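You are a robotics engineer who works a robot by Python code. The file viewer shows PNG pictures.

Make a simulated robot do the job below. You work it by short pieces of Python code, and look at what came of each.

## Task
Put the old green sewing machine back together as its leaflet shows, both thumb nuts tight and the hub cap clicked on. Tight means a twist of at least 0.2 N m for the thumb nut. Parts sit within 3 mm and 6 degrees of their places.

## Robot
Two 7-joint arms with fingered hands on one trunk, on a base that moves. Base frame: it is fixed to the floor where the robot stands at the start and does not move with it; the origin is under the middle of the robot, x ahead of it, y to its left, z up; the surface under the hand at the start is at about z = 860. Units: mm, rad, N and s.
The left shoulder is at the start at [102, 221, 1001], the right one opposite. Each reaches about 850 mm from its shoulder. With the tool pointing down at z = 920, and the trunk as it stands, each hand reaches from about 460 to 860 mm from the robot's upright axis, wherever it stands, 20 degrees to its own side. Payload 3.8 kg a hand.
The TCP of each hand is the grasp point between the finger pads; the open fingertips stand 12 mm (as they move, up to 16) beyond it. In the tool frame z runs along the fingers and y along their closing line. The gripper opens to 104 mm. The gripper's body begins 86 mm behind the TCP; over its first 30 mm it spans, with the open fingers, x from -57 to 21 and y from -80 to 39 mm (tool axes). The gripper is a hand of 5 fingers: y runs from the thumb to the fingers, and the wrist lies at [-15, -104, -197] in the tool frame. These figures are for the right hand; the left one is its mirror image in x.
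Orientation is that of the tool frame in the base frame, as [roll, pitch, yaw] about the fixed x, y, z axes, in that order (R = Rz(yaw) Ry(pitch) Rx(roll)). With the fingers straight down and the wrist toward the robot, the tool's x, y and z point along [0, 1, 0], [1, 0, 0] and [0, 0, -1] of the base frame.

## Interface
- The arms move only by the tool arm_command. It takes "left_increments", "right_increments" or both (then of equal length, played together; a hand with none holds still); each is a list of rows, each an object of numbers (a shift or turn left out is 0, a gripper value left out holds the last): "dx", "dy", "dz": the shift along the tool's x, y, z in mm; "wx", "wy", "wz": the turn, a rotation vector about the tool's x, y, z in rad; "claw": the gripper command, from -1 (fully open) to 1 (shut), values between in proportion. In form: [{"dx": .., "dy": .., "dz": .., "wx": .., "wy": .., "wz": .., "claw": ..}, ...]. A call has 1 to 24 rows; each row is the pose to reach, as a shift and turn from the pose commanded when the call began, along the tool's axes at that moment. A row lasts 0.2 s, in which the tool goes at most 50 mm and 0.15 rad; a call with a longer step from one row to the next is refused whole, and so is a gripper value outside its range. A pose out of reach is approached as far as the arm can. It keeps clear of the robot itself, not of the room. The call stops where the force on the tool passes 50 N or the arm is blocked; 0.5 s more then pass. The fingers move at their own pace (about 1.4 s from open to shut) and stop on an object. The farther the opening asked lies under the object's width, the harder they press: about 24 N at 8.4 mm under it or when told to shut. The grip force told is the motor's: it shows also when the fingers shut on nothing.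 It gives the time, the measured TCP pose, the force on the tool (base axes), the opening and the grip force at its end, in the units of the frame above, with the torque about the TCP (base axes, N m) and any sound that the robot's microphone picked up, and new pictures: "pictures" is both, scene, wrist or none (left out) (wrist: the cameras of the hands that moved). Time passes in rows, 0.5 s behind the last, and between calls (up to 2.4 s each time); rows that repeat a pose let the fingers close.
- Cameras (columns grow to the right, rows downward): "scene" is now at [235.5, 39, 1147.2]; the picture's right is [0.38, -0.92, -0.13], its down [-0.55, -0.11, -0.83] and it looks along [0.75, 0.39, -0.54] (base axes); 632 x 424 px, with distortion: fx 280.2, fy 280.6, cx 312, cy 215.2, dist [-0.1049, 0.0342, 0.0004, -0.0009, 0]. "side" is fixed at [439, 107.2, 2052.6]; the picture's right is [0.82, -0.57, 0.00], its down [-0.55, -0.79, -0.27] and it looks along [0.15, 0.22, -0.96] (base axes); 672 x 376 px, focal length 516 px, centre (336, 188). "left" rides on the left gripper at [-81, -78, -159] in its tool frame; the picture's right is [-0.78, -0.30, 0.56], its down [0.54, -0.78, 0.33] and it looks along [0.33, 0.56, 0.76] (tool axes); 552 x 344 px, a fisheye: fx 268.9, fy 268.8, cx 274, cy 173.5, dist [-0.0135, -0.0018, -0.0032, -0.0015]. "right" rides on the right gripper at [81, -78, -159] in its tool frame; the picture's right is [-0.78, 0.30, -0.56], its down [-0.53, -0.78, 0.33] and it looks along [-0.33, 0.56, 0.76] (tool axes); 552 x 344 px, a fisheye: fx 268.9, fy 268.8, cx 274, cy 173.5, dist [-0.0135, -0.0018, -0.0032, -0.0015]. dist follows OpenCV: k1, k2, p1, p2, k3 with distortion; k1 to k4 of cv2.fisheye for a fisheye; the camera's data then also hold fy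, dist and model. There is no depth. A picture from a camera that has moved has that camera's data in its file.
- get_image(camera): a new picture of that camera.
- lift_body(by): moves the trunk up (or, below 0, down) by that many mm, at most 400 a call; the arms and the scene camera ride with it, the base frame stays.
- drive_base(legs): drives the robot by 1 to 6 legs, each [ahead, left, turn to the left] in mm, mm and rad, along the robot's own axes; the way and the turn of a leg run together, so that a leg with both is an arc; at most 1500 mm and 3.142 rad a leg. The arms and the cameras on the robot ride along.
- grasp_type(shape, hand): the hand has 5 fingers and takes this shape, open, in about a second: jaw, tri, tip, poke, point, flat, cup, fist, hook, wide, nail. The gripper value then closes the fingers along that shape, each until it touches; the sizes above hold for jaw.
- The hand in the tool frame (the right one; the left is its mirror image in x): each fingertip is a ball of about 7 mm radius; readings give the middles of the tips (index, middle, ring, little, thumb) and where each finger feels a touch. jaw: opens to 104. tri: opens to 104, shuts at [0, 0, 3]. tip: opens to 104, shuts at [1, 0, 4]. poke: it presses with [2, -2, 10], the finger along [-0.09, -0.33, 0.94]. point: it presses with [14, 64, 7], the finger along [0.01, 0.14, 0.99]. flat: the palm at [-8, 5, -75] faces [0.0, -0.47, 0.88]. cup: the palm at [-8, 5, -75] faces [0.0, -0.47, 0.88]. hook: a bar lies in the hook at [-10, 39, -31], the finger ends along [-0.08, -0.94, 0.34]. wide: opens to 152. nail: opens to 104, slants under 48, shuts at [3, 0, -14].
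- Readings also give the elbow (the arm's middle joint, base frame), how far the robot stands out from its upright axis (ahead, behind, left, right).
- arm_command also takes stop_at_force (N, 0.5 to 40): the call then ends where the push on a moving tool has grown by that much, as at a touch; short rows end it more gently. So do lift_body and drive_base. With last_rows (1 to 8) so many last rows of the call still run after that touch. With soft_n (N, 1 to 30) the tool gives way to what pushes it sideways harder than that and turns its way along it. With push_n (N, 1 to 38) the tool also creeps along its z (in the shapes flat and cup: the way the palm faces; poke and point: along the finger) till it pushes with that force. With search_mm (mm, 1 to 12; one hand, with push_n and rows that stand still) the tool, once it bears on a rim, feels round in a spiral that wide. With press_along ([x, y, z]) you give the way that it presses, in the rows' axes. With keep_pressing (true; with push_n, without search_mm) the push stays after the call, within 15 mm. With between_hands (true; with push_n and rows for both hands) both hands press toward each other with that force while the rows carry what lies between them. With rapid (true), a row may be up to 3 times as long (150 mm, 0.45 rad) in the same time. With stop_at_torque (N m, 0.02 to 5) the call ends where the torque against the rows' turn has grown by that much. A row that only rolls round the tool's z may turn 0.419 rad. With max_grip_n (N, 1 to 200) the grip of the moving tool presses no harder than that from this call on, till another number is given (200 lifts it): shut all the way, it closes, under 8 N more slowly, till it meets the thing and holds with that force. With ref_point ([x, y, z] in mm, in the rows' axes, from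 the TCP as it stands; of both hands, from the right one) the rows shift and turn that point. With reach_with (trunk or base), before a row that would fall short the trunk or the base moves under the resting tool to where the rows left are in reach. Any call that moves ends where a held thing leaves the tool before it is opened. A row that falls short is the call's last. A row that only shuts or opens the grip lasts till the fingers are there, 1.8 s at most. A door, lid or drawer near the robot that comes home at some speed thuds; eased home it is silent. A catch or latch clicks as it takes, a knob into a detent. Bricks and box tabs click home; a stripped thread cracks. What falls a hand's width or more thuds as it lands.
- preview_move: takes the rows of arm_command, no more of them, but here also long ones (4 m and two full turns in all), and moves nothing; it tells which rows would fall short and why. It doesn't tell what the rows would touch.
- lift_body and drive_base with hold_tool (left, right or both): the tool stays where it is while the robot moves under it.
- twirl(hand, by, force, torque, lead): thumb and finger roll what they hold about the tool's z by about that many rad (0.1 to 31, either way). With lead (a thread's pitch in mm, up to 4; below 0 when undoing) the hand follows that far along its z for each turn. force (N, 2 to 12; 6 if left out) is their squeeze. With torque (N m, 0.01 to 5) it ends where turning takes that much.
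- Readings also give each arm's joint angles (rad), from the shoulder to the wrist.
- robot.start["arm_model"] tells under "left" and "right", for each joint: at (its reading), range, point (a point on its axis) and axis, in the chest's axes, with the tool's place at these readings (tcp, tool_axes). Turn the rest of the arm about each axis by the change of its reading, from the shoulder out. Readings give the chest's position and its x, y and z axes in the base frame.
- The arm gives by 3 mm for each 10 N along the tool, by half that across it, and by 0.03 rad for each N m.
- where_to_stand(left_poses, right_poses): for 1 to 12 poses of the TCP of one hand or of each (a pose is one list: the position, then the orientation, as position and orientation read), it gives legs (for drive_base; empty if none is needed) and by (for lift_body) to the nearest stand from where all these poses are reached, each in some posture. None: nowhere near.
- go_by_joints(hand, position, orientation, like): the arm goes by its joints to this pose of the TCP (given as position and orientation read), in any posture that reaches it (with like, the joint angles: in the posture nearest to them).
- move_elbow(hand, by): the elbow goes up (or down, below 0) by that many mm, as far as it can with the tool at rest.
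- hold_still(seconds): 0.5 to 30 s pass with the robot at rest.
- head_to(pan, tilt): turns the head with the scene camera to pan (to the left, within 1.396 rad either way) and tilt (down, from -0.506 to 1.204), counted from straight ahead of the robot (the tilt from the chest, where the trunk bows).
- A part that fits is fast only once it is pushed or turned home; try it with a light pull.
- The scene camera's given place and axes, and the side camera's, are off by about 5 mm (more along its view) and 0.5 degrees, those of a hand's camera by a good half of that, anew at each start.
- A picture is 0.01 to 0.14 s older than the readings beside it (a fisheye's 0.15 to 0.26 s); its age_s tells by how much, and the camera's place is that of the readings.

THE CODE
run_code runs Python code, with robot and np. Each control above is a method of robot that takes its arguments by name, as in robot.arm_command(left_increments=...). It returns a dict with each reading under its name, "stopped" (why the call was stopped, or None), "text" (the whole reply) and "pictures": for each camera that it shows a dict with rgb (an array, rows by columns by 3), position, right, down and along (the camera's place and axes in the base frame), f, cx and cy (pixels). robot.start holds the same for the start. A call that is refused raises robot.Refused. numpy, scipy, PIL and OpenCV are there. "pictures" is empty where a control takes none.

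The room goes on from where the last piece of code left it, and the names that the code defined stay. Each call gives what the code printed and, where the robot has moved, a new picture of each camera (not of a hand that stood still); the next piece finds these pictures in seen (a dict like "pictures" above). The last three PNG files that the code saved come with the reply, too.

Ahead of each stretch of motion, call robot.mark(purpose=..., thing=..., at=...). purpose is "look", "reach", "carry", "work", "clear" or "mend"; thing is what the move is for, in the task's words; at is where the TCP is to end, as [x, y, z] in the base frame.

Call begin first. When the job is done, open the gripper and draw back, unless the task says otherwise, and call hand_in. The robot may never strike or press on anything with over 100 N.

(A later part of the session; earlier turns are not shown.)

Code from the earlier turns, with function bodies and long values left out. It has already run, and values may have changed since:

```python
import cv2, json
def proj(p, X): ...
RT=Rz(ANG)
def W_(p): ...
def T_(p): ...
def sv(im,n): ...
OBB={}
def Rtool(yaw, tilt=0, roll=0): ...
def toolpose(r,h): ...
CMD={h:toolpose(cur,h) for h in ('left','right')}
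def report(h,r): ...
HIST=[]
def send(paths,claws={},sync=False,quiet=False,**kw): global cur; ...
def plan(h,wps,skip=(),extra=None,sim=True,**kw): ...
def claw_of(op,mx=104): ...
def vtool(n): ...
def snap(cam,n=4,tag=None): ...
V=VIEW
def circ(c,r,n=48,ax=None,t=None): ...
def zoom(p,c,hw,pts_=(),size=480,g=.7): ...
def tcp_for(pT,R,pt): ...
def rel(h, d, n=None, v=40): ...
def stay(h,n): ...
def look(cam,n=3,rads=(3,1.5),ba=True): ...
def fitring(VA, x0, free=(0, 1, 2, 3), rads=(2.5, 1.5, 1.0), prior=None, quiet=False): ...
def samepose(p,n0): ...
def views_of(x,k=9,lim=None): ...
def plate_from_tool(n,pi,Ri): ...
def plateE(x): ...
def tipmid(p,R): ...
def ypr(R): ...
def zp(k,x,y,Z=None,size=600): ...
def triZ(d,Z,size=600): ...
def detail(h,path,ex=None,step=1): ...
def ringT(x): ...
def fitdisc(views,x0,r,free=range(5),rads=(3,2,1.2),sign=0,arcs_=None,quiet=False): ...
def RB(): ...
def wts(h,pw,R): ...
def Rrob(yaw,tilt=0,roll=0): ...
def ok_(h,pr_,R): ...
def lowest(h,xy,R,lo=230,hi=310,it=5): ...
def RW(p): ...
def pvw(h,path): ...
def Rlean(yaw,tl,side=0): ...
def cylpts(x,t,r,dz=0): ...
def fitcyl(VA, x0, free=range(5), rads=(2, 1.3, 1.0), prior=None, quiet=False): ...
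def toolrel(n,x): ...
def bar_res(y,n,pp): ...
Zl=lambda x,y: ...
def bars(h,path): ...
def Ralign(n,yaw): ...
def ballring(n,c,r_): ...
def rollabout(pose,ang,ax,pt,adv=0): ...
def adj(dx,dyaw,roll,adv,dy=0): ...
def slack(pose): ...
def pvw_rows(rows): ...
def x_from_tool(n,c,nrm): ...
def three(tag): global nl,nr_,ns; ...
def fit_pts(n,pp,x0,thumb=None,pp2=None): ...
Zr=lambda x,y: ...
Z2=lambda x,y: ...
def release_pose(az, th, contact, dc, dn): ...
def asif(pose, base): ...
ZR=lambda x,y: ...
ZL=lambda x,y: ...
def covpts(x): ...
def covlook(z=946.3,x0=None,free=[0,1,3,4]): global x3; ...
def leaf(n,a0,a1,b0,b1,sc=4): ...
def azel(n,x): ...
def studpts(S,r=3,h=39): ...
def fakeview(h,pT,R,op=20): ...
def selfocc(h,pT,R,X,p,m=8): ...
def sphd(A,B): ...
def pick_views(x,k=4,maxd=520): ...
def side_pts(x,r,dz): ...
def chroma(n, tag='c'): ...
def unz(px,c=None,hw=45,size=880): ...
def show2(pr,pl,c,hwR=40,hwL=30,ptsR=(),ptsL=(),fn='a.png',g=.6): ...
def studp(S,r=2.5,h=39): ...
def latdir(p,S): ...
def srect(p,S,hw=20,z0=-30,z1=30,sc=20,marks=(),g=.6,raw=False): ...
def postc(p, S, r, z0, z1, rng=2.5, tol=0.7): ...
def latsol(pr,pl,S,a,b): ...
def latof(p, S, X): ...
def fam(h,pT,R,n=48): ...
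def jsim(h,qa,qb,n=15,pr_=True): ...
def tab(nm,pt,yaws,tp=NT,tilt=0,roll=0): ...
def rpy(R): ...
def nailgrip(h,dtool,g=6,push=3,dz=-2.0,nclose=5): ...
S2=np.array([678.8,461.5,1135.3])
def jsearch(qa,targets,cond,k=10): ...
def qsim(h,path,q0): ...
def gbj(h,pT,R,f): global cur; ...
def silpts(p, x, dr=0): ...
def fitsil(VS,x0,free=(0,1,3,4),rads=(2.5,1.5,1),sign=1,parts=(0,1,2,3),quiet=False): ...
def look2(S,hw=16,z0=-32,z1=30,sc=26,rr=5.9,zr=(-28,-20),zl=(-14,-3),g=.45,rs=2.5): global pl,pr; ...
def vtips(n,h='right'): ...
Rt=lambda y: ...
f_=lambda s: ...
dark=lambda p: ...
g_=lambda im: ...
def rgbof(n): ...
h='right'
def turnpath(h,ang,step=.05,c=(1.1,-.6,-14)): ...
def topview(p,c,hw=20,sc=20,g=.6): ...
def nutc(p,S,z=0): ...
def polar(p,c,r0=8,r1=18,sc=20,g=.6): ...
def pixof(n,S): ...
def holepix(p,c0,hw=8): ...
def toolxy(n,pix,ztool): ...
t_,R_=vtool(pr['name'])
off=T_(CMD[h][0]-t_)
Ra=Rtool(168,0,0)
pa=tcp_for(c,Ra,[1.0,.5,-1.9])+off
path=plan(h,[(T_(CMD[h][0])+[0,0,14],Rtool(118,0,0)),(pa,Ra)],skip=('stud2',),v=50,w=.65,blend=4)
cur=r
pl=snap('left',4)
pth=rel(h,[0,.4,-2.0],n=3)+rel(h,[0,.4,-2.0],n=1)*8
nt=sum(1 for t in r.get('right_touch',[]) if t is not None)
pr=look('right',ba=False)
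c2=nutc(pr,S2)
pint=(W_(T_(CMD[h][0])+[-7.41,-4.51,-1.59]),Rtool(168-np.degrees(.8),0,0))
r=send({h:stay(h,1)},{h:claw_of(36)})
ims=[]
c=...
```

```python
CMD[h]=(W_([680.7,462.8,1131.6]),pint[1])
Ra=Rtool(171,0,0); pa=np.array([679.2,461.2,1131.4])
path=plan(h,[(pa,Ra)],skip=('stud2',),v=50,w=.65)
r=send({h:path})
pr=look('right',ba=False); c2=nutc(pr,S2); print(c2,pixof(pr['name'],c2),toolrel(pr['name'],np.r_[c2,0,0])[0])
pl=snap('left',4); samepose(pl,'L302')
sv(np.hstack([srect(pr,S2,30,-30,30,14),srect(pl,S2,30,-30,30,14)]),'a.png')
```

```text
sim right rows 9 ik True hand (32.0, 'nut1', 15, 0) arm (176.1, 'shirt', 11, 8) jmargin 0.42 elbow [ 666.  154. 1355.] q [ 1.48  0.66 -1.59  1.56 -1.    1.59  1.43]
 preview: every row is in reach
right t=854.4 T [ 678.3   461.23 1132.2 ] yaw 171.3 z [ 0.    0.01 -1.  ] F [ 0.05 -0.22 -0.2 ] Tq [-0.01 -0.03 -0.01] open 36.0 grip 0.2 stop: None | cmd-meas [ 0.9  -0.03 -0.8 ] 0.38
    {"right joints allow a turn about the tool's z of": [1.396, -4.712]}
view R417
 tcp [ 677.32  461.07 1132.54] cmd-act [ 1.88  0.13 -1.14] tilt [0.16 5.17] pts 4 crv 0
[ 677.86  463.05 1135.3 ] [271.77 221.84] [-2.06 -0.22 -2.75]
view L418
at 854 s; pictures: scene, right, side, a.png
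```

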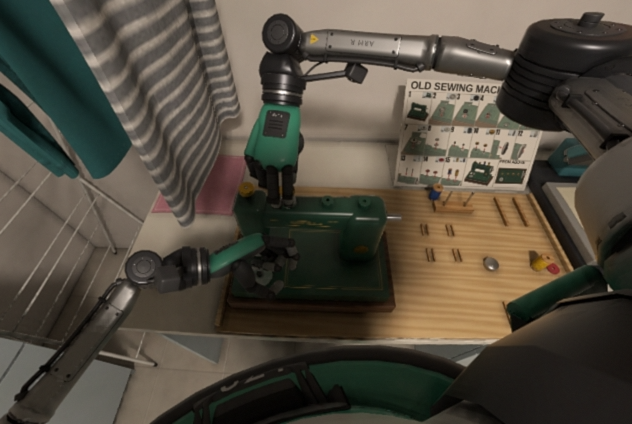

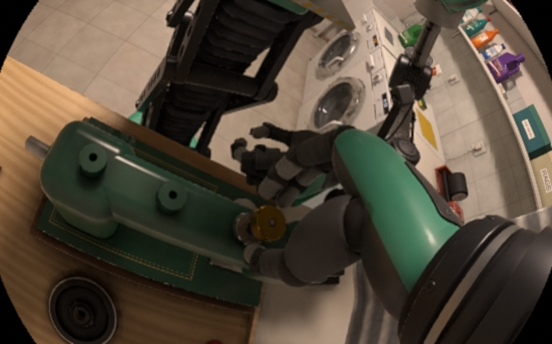

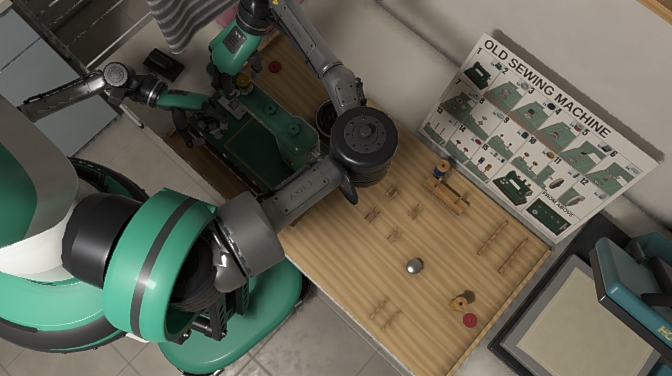

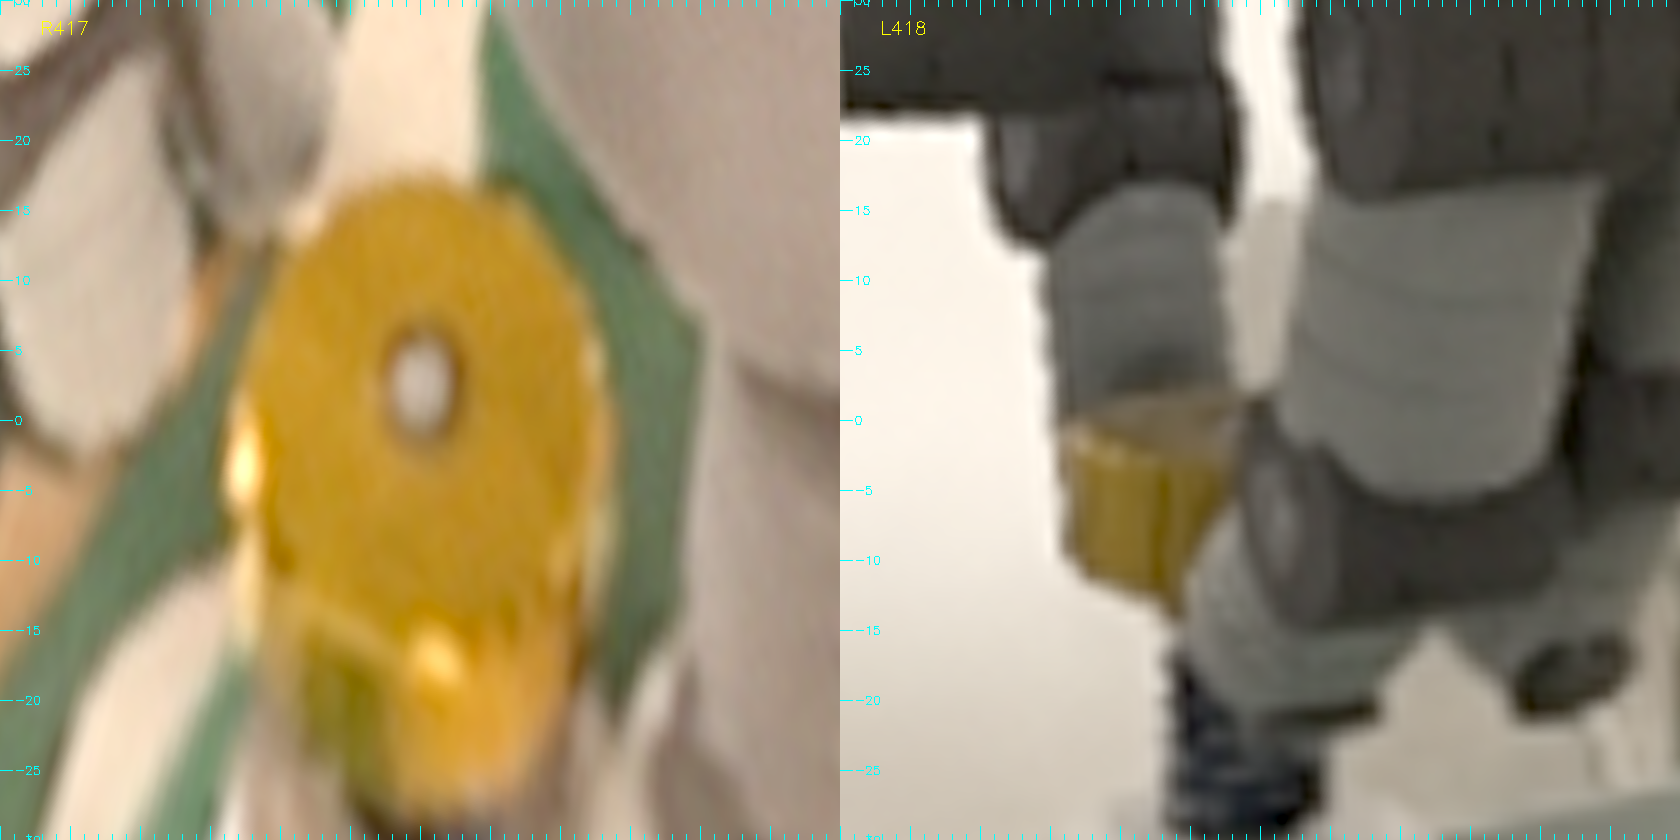

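```python
robot.mark(purpose='work',thing='second thumb nut',at=[float(x) for x in W_([678.5,462.5,1133])])
pth=rel(h,[.8,1.5,.5],n=2)+rel(h,[.8,1.5,.5],n=1)*4
r=send({h:pth},{h:[claw_of(36)]+[1.0]*5}); print(r['right_fingertips'])
def st(r):
    p,R=toolpose(r,h); F=np.array(r['right_wrist_force']); print('   yaw',ypr(R)[0],'Ftool',(R.T@F).round(1),'Tz',r['right_torque'][2],'grip',r['right_finger_force'],'tips',[r['right_fingertips'][i] for i in (0,1,4)],r['stopped'])
st(r)
if np.linalg.norm(r['right_wrist_force'])<6:
    r=send({h:turnpath(h,.09,.045,c=(0,.5,4))},stop_at_torque=.26,quiet=True); st(r)
pr=look('right',ba=False); c2=nutc(pr,S2); print(toolrel(pr['name'],np.r_[c2,0,0])[0])
```

```text
right t=856.7 T [ 679.18  461.95 1132.4 ] yaw 171.1 z [ 0.  0. -1.] F [ 1.8   1.13 -0.1 ] Tq [-0.02  0.   -0.1 ] open 16.7 grip 24.2 stop: None | cmd-meas [ 0.82  0.75 -0.5 ] 0.26
    {'left_mean force': [0.01, 0.16, -0.14], 'right_mean force': [0.79, 1.21, -0.07], 'right_touch': [[7.3, 11.1, 3.3], [-6.0, 13.7, 2.8], None, None, [-0.2, -10.9, 3.7]], "right joints allow a turn about the tool's z of": [1.396, -4.712]}
[[9.9, 14.8, 2.8], [-8.0, 15.7, 2.8], [-25.1, -6.1, -63.8], [-35.8, -6.3, -68.8], [1.3, -15.8, 3.4]]
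   yaw 171.1 Ftool [-1.4 -1.6  0.1] Tz -0.1 grip 24.2 tips [[9.9, 14.8, 2.8], [-8.0, 15.7, 2.8], [1.3, -15.8, 3.4]] None
   yaw 166.0 Ftool [ 1.  -2.5  0.7] Tz 0.04 grip 24.0 tips [[8.9, 15.4, 3.7], [-7.7, 16.2, 3.5], [-1.0, -16.2, 3.5]] None
view R419
 tcp [ 678.64  462.67 1132.49] cmd-act [ 1.35 -0.02 -0.59] tilt [0.43 0.71] pts 4 crv 0
[-0.82  1.27 -2.81]
at 858 s; pictures: scene, right, side
```

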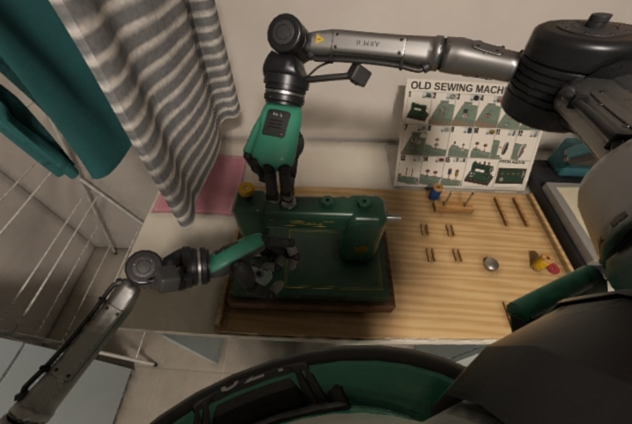

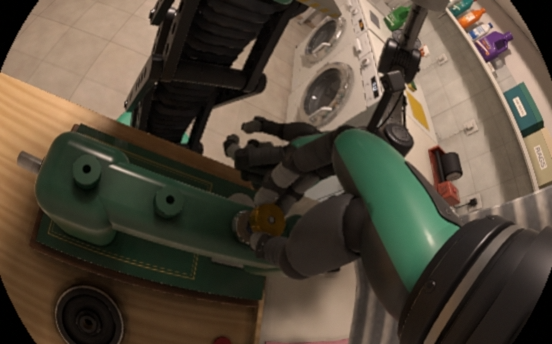

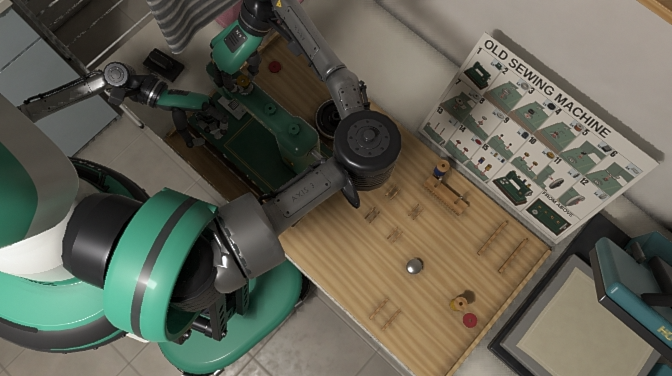

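```python
for i in range(3):
    t0=cur['right_torque'][2]
    r=send({h:turnpath(h,.08,.04,c=(0,.5,4))},stop_at_torque=float(max(.03,.3-t0)),quiet=True); st(r)
    if r['stopped'] or r['right_torque'][2]>.25 or np.linalg.norm(r['right_wrist_force'])>6: break
pr=look('right',ba=False); c2=nutc(pr,S2); print(toolrel(pr['name'],np.r_[c2,0,0])[0])
```

```text
yaw 161.5 Ftool [ 2.5 -1.6 -0.1] Tz 0.07 grip 23.7 tips [[8.9, 15.4, 3.7], [-8.4, 16.6, 3.3], [-1.0, -16.2, 3.5]] None
   yaw 157.4 Ftool [ 1.4 -1.3  0.8] Tz 0.1 grip 23.9 tips [[8.9, 15.4, 3.7], [-8.4, 16.6, 3.3], [-2.1, -15.8, 3.0]] None
   yaw 152.9 Ftool [ 3.5 -2.4  0. ] Tz 0.19 grip 23.5 tips [[8.9, 15.4, 3.7], [-8.9, 16.1, 2.9], [-2.0, -15.7, 2.5]] None
view R420
 tcp [ 678.61  461.42 1132.19] cmd-act [ 1.34  1.12 -0.29] tilt [ 1.85 -0.15] pts 6 crv 0
[-1.29  1.45 -3.11]
at 860 s; pictures: scene, right, side
```

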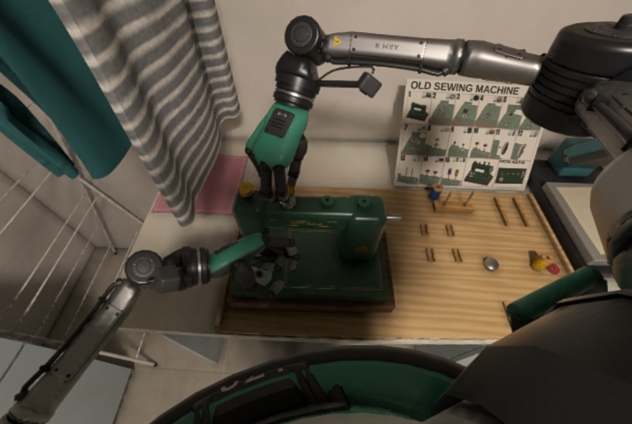

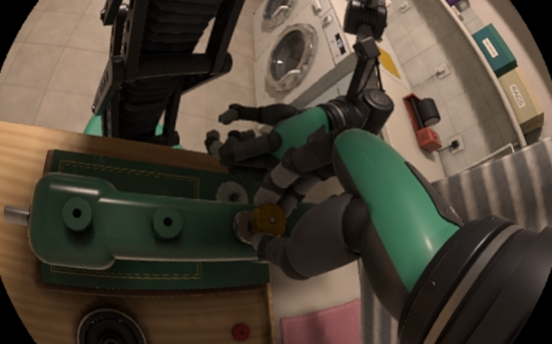

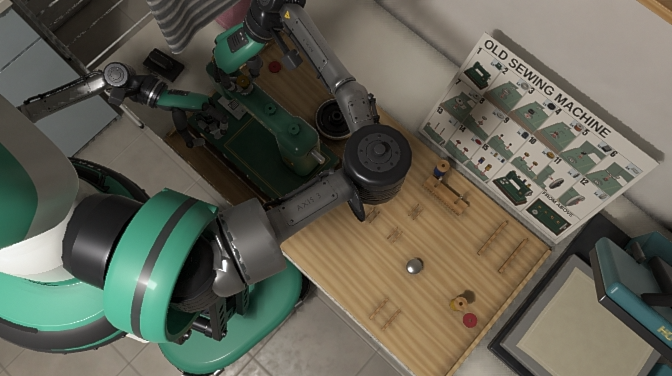

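```python
def turnstep(ang,dx=0,lim=.3):
    t0=cur['right_torque'][2]; pth=turnpath(h,ang,.03,c=(-1,1,4)); R=CMD[h][1]
    pth=[(p+R@np.array([dx*(i+1)/len(pth),0,0]),Ri) for i,(p,Ri) in enumerate(pth)]
    r=send({h:pth},stop_at_torque=float(max(.03,lim-t0)),quiet=True); st(r); return r
for i in range(3):
    Fx=(CMD[h][1].T@np.array(cur['right_wrist_force']))[0]
    r=turnstep(.06,dx=float(np.clip(-.12*Fx,-.6,.6)))
    if r['stopped'] or r['right_torque'][2]>.25 or np.linalg.norm(r['right_wrist_force'])>7: break
pr=look('right',ba=False); c2=nutc(pr,S2); print(toolrel(pr['name'],np.r_[c2,0,0])[0])
```

```text
yaw 149.2 Ftool [ 0.8 -2.   0.3] Tz 0.2 grip 23.9 tips [[10.3, 14.9, 3.0], [-8.9, 16.1, 2.9], [-1.1, -15.6, 1.8]] None
   yaw 146.0 Ftool [ 2.5 -2.4  0.2] Tz 0.24 grip 24.0 tips [[10.3, 14.9, 3.0], [-8.9, 16.1, 2.9], [-0.5, -16.0, 1.9]] None
   yaw 142.5 Ftool [ 3.1 -2.4  0.1] Tz 0.3 grip 24.0 tips [[8.4, 14.5, 3.0], [-8.4, 14.7, 2.8], [0.2, -17.1, 3.1]] None
view R421
 tcp [ 678.13  462.75 1132.06] cmd-act [ 1.98  0.43 -0.16] tilt [ 1.81 -4.19] pts 2 crv 0
[-0.6   0.54 -3.24]
at 862 s; pictures: scene, right, side
```

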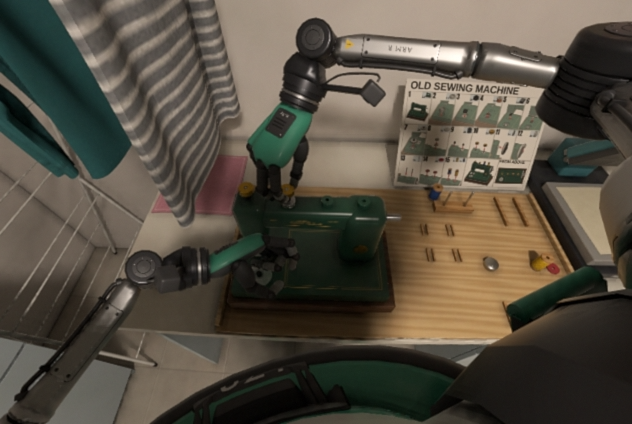

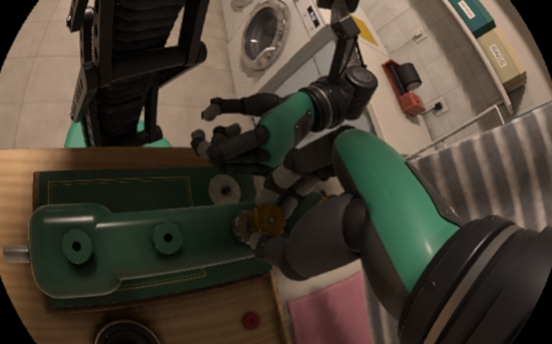

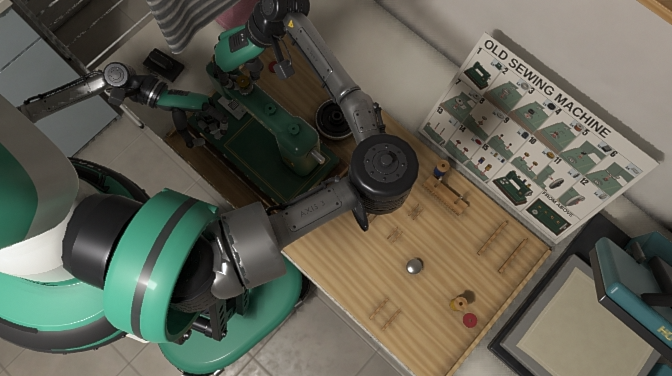

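```python
Wc=np.array([829,347,895.])
vs=views_of(Wc); info=[(n,azel(n,Wc)) for n in vs if n[0] in 'RL']; info=[a for a in info if a[1][0]<480]; print(info[:60])
ims=[]
for n in ['R394','R395','R397','R371','R384','R319','R320','R308']:
    c=proj(V[n],W_(Wc)).ravel(); ims.append(zoom(V[n],c,66,size=440,g=.45))
sv(np.vstack([np.hstack(ims[:4]),np.hstack(ims[4:])]),'a.png')
sv(np.hstack([cv2.resize(g_(V[n]['rgb']),None,fx=1.6,fy=1.6,interpolation=cv2.INTER_CUBIC) for n in ('R337','R338')]),'b.png')
```

```text
[('R11', (220, -132, 45)), ('R9', (245, -132, 52)), ('R396', (246, -99, 33)), ('R395', (246, -100, 34)), ('R397', (264, -99, 39)), ('R394', (276, -101, 41)), ('R321', (310, -129, 25)), ('R320', (312, -130, 26)), ('R8', (316, -132, 61)), ('R323', (326, -130, 30)), ('R322', (326, -130, 30)), ('R319', (347, -122, 30)), ('R299', (391, -140, 20)), ('R298', (394, -140, 20)), ('R300', (402, -140, 24)), ('R378', (406, 134, 72)), ('R375', (407, 134, 72)), ('R417', (408, 166, 78)), ('R412', (410, 167, 77)), ('R419', (410, 169, 77)), ('R371', (412, 101, 68)), ('R410', (413, 167, 77)), ('R384', (421, 133, 73)), ('R386', (422, 134, 73)), ('R388', (422, 133, 73)), ('R309', (439, -160, 79)), ('L284', (447, 156, 21)), ('L292', (448, 155, 20)), ('L288', (450, 155, 20)), ('L286', (450, 155, 20)), ('L290', (452, 155, 20)), ('L282', (453, 156, 22)), ('R7', (461, -131, 70)), ('L186', (463, -148, 19)), ('L185', (463, -149, 19)), ('L187', (463, -148, 19)), ('L188', (463, -148, 19)), ('L192', (464, -147, 19)), ('L193', (464, -147, 19)), ('L191', (465, -147, 19)), ('L184', (465, -149, 20)), ('L189', (467, -148, 21)), ('L190', (467, -148, 21)), ('L194', (468, -147, 21)), ('R308', (474, -174, 66))]
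at 862 s; pictures: a.png, b.png
```

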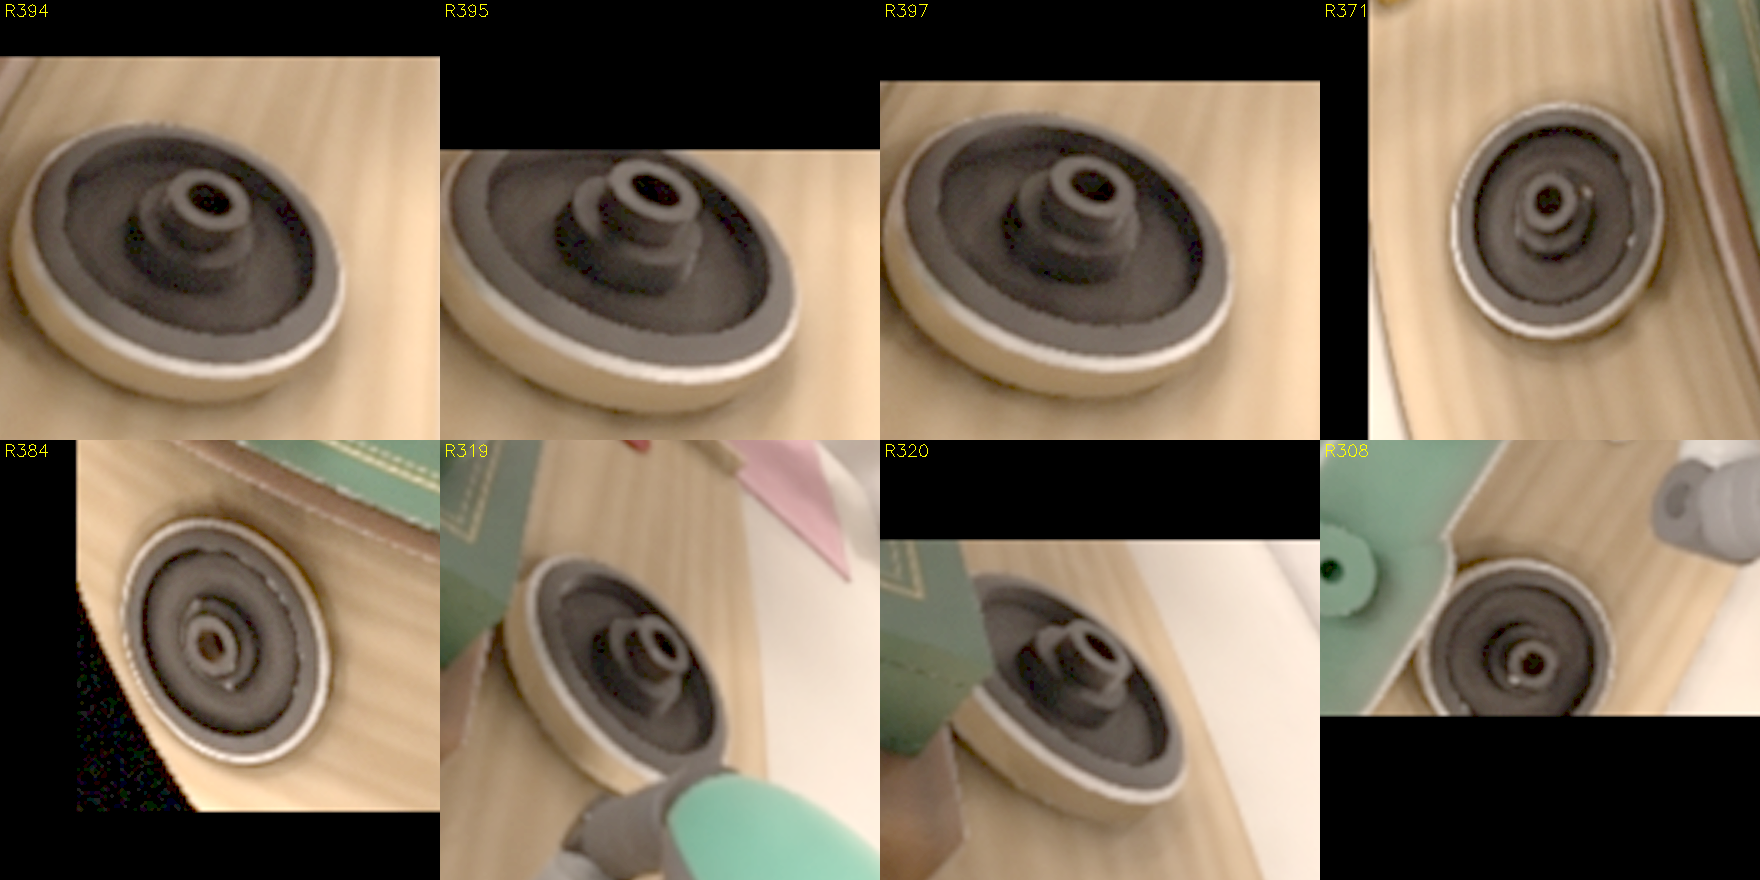

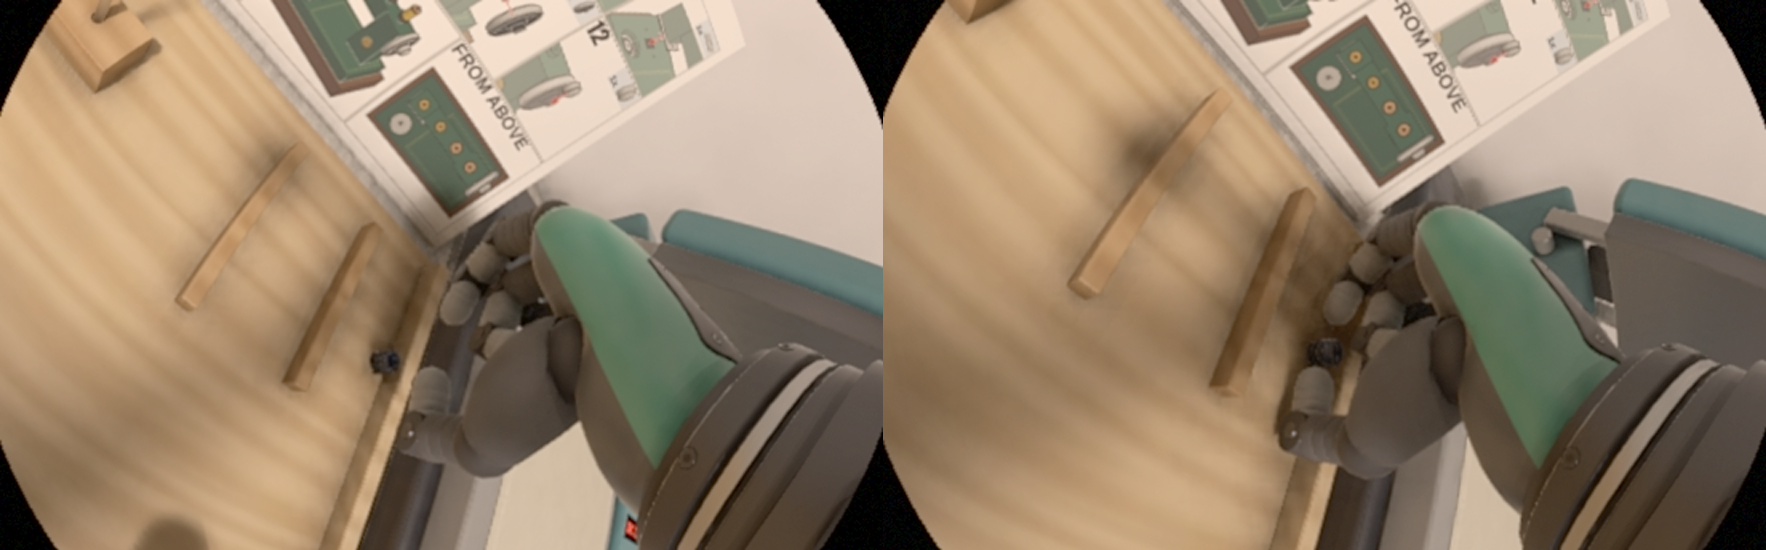

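```python
Lc,LA,Lh=OBB['leaflet']
def leafrect(n,a0,a1,b0,b1,sc=6,off=0,g=.8):
    a=np.arange(a1,a0,-1/sc); b=np.arange(b1,b0,-1/sc)
    X=Lc+a[:,None,None]*LA[0]+b[None,:,None]*LA[1]+off*LA[2]; uv=proj(V[n],X@RT.T).astype(np.float32)
    im=cv2.remap(V[n]['rgb'].astype(np.float32),uv[...,0],uv[...,1],cv2.INTER_CUBIC).clip(0,255); im=(255*(im/max(1,np.percentile(im,99))).clip(0,1)**g).astype(np.uint8).copy(); cv2.putText(im,n,(4,16),0,.55,(255,0,0),1); return im
X11=Lc-15*LA[0]-130*LA[1]
cand=sorted([(azel(n,X11),n) for n in views_of(X11)],key=lambda a:a[0][0])[:24]; print(cand)
ims=[leafrect(n,-150,40,-211,-40,sc=3.3) for a,n in cand[:6]]
sv(np.vstack([np.hstack(ims[:3]),np.hstack(ims[3:])]),'a.png')
```

```text
[((268, 164, 10), 'R342'), ((275, 165, 12), 'R337'), ((357, 138, 5), 'R208'), ((358, 138, 6), 'R206'), ((360, 138, 8), 'R209'), ((360, 138, 8), 'R210'), ((366, 138, 12), 'R204'), ((367, 138, 12), 'R164'), ((765, 165, 35), 'R3'), ((765, 165, 35), 'R0'), ((789, 169, 12), 'S0'), ((915, 125, 13), 'L372'), ((915, 125, 13), 'L376'), ((915, 125, 13), 'L381'), ((915, 125, 13), 'L385'), ((915, 125, 13), 'L387'), ((915, 125, 13), 'L389'), ((915, 125, 13), 'L379'), ((916, 125, 13), 'L366'), ((916, 125, 13), 'L327'), ((916, 125, 13), 'L325'), ((916, 125, 13), 'L329'), ((916, 125, 13), 'L350'), ((916, 125, 13), 'L333')]
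at 862 s; pictures: a.png
```

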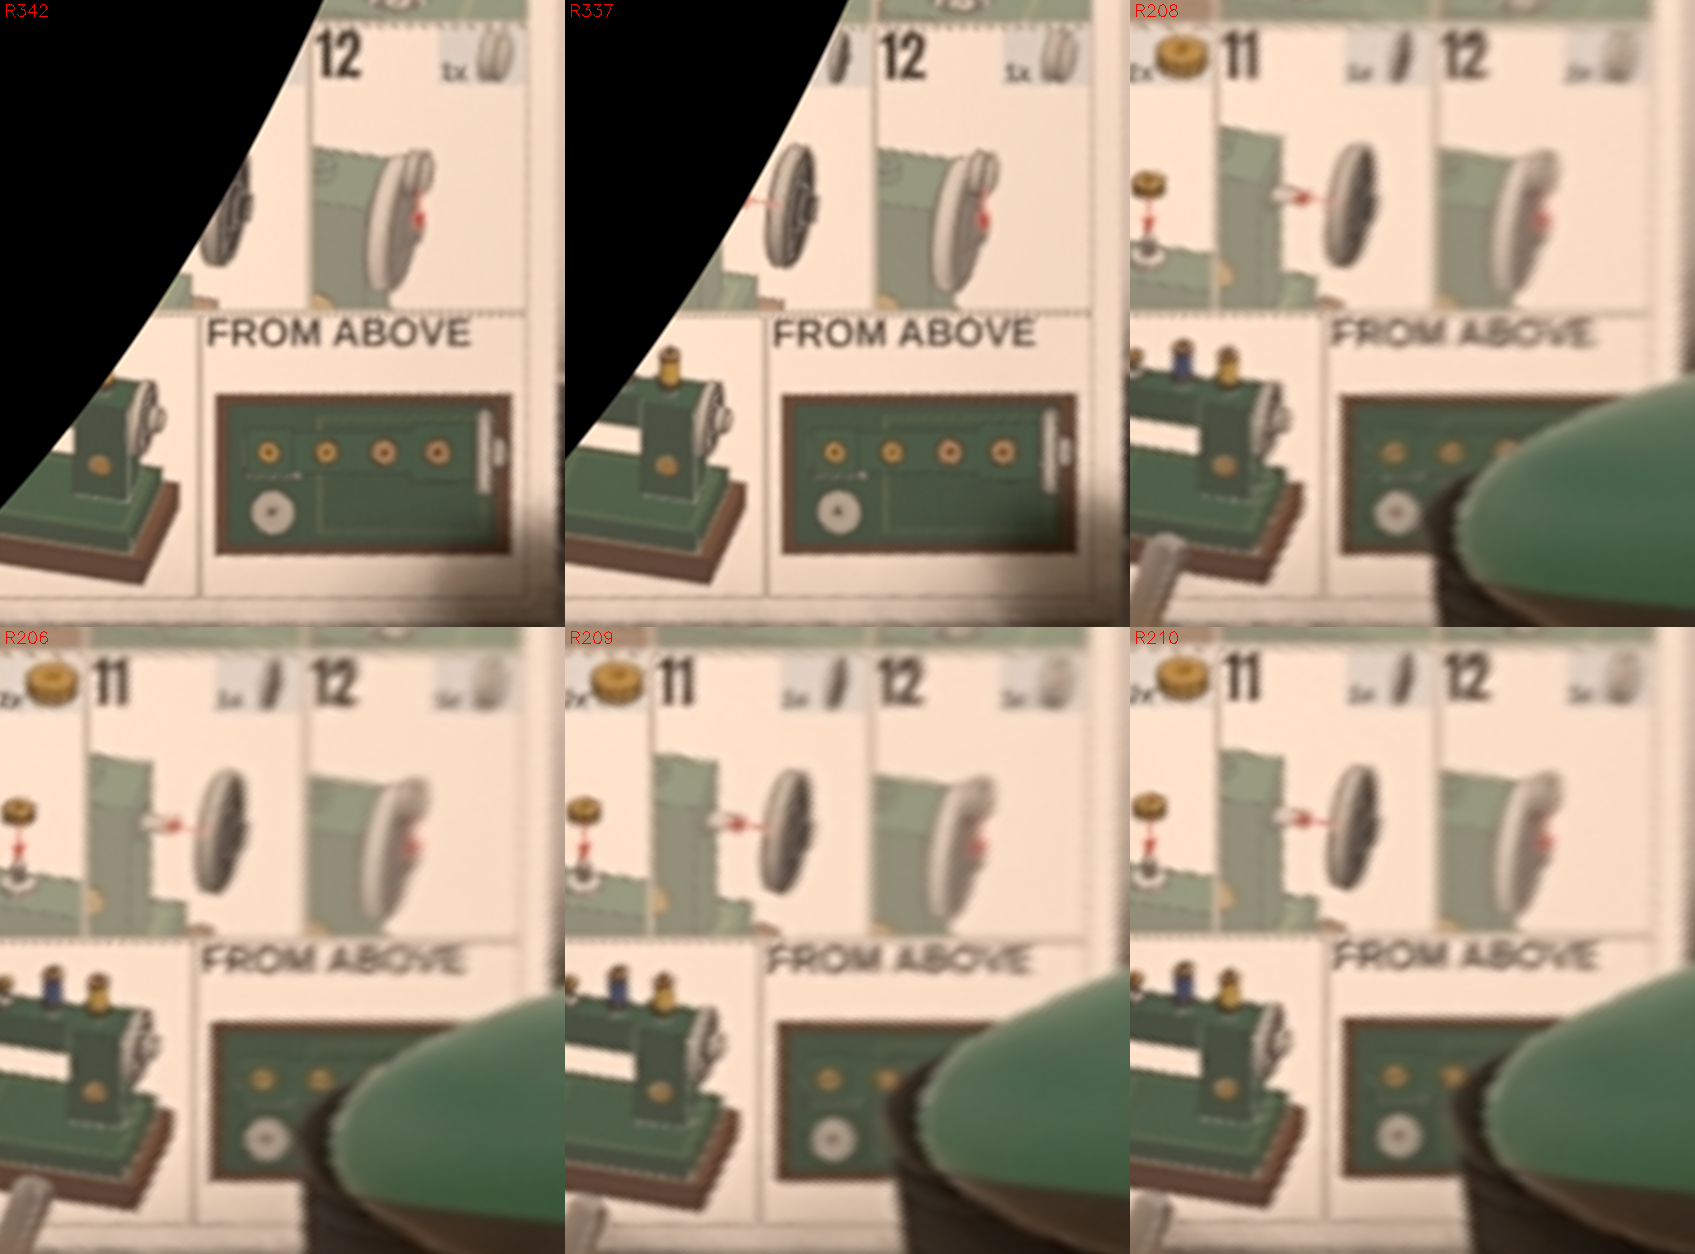

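```python
Cc=np.array([677,-28,880.])
cand=sorted([(azel(n,Cc),n) for n in views_of(Cc)],key=lambda a:a[0][0]); print(cand[:40])
sel=pick_views(Cc,k=8,maxd=600); print(sel)
ims=[]
for n,a in sel:
    c=proj(V[n],W_(Cc)).ravel(); ims.append(zoom(V[n],c,32*269/a[0]*(1 if n[0] in 'RL' else 1),size=440,g=.7))
while len(ims)<8: ims.append(ims[0]*0)
sv(np.vstack([np.hstack(ims[:4]),np.hstack(ims[4:])]),'a.png')
sv(np.hstack([leafrect(n,-62,35,-205,-130,sc=11,g=1.5) for n in ('R342','R337')]),'b.png')
```

```text
[((244, -178, 47), 'R354'), ((247, -178, 46), 'R351'), ((304, 148, 34), 'L193'), ((304, 148, 34), 'L192'), ((306, 148, 34), 'L191'), ((310, 148, 35), 'L194'), ((311, 147, 33), 'L186'), ((311, 147, 33), 'L188'), ((311, 147, 33), 'L187'), ((317, 147, 35), 'L189'), ((317, 147, 35), 'L190'), ((318, 146, 32), 'L185'), ((322, 146, 33), 'L184'), ((504, 178, 31), 'S0'), ((608, 172, 63), 'R3'), ((608, 172, 63), 'R0'), ((699, 107, 26), 'L372'), ((699, 107, 26), 'L376'), ((699, 107, 26), 'L381'), ((699, 107, 26), 'L383'), ((699, 107, 26), 'L379'), ((699, 107, 26), 'L385'), ((699, 107, 26), 'L389'), ((699, 107, 26), 'L387'), ((699, 107, 26), 'L366'), ((699, 107, 26), 'L350'), ((699, 107, 26), 'L344'), ((699, 107, 26), 'L349'), ((699, 107, 26), 'L346'), ((699, 107, 26), 'L368'), ((699, 107, 26), 'L364'), ((699, 107, 26), 'L360'), ((699, 107, 26), 'L356'), ((699, 107, 26), 'L358'), ((699, 107, 26), 'L327'), ((699, 107, 26), 'L325'), ((699, 107, 26), 'L333'), ((699, 107, 26), 'L335'), ((699, 107, 26), 'L329'), ((699, 107, 26), 'L362')]
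[('R354', (244, -178, 47)), ('L193', (304, 148, 34)), ('S0', (504, 178, 31))]
at 862 s; pictures: a.png, b.png
```

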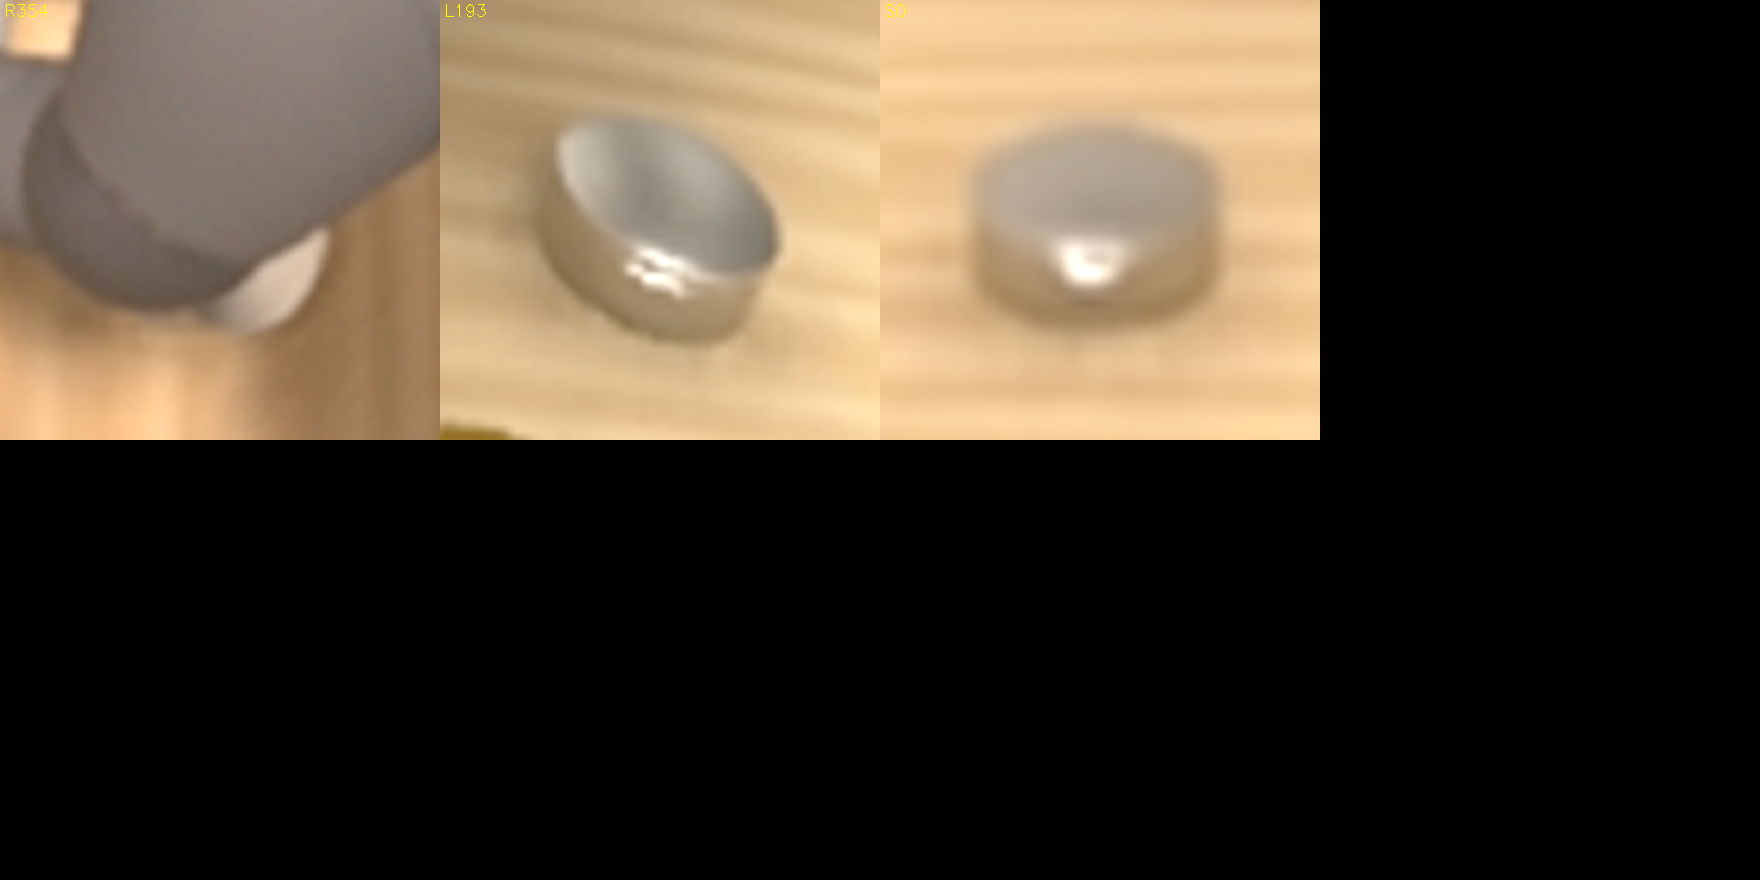

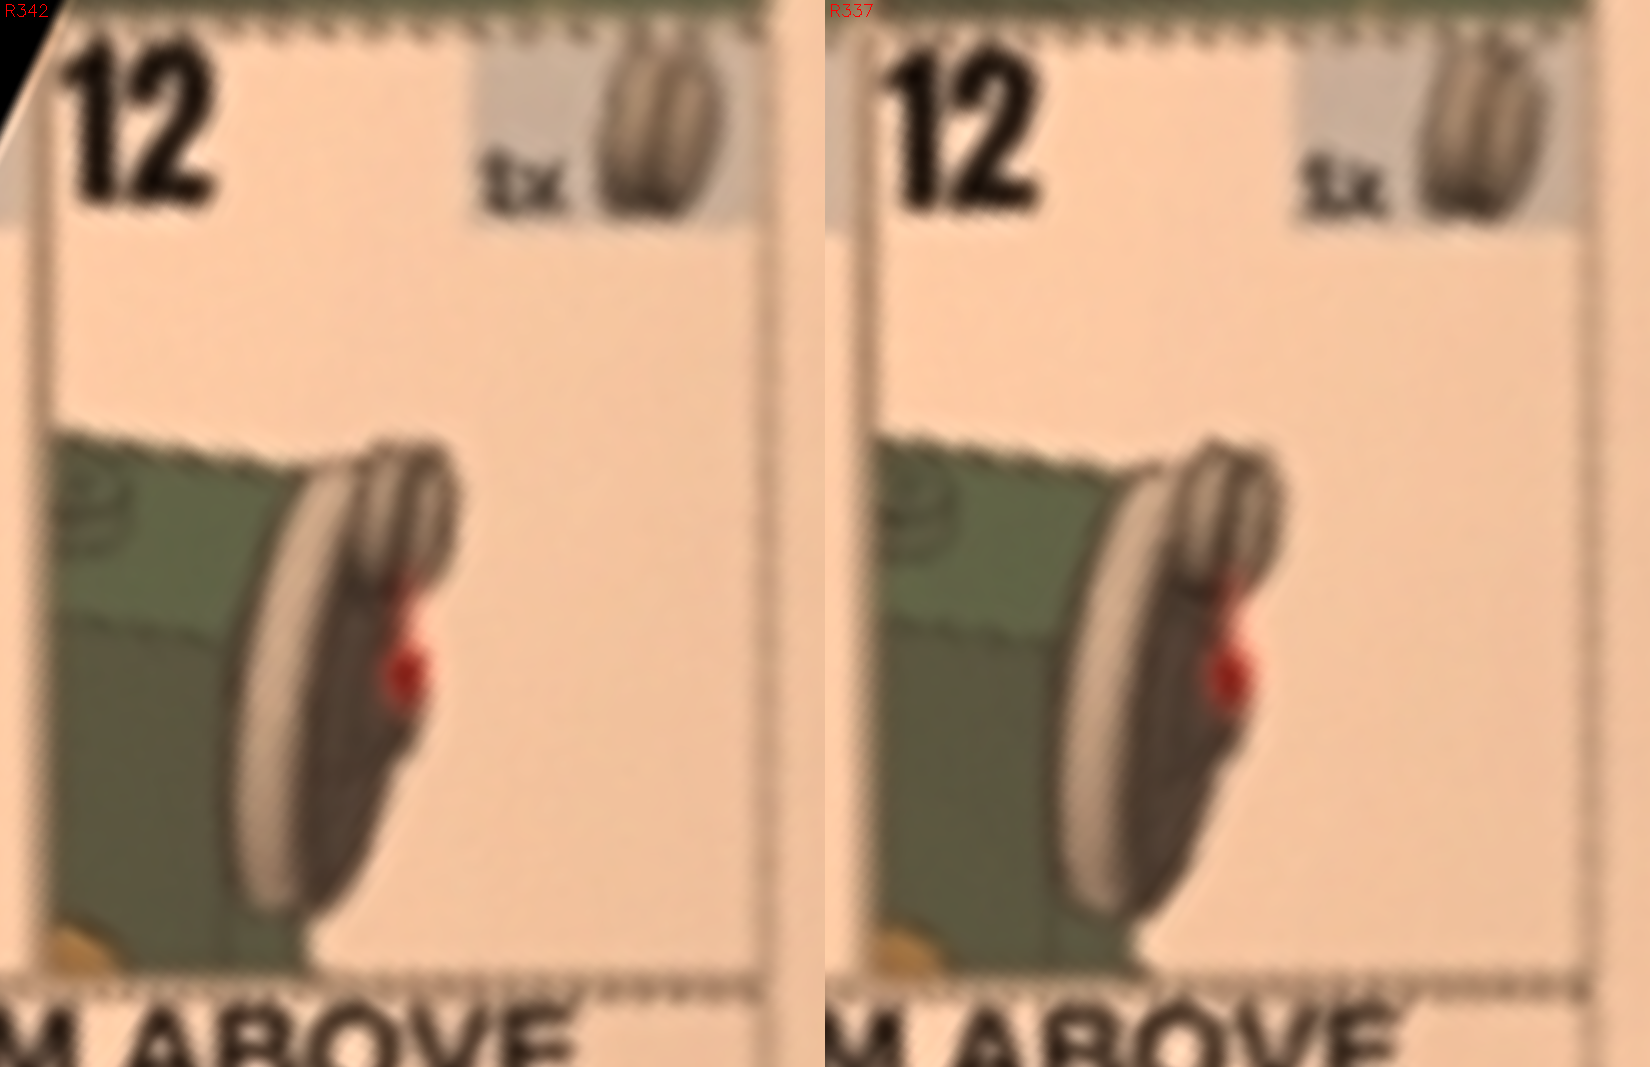

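```python
WV=['R11','R9','R394','R397','R8','R371','R384','R410','R386','R7']
def arcs(ns,c,part,sg):
    out={}
    for n in ns:
        d=T_(np.array(V[n]['position']))[:2]-np.array(c[:2]); a=np.degrees(np.arctan2(d[1],d[0]))
        a0,a1={'far':(100,260),'near':(-70,70),'all':(0,360)}[part]; out[n]=[(a+a0,a+a1,sg)]
    return out
# triangulate the bore centre first
def darkc(n,X,hw=7):
    c0=proj(V[n],W_(X)).ravel(); return holepix(V[n],c0,hw)
print([ (n,np.round(proj(V[n],W_([829,347,912.])).ravel())) for n in WV])
xb=fitring(arcs(['R394','R397','R371','R384','R386','R11','R9'],[829,347],'all',1),[829,347,912,7],rads=(3,2,1.2))
xr=fitring(arcs(['R394','R397','R371','R384','R386','R11','R9'],[829,347],'all',1),[xb[0],xb[1],891,49],rads=(3,2,1.2))
ims=[]
for n in ['R11','R9','R394','R397','R371','R384']:
    c=proj(V[n],W_(Wc)).ravel(); d=azel(n,Wc)[0]
    ims.append(zoom(V[n],c,68*269/d,[circ(W_(xb[:3]),xb[3],24),circ(W_(xr[:3]),xr[3]),circ(W_([xr[0],xr[1],873]),52)],size=580,g=.45))
sv(np.vstack([np.hstack(ims[:3]),np.hstack(ims[3:])]),'a.png')
```

```text
[('R11', array([237.,  80.])), ('R9', array([216., 106.])), ('R394', array([204.,  37.])), ('R397', array([208.,  29.])), ('R8', array([185., 147.])), ('R371', array([ 49., 158.])), ('R384', array([ 40., 299.])), ('R410', array([ 85., 327.])), ('R386', array([ 40., 302.])), ('R7', array([155., 186.]))]
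[829.55 348.76 913.29   7.04] n 264 med 0.38 [('R394', 0.31), ('R397', 0.21), ('R371', -0.04), ('R384', -0.17), ('R386', -0.11), ('R11', 0.15), ('R9', -0.29)]
[829.18 348.69 890.98  48.07] n 298 med 0.44 [('R394', 0.2), ('R397', -0.06), ('R371', -0.26), ('R384', 0.04), ('R386', 0.09), ('R11', 0.03), ('R9', -0.01)]
at 862 s; pictures: a.png
```

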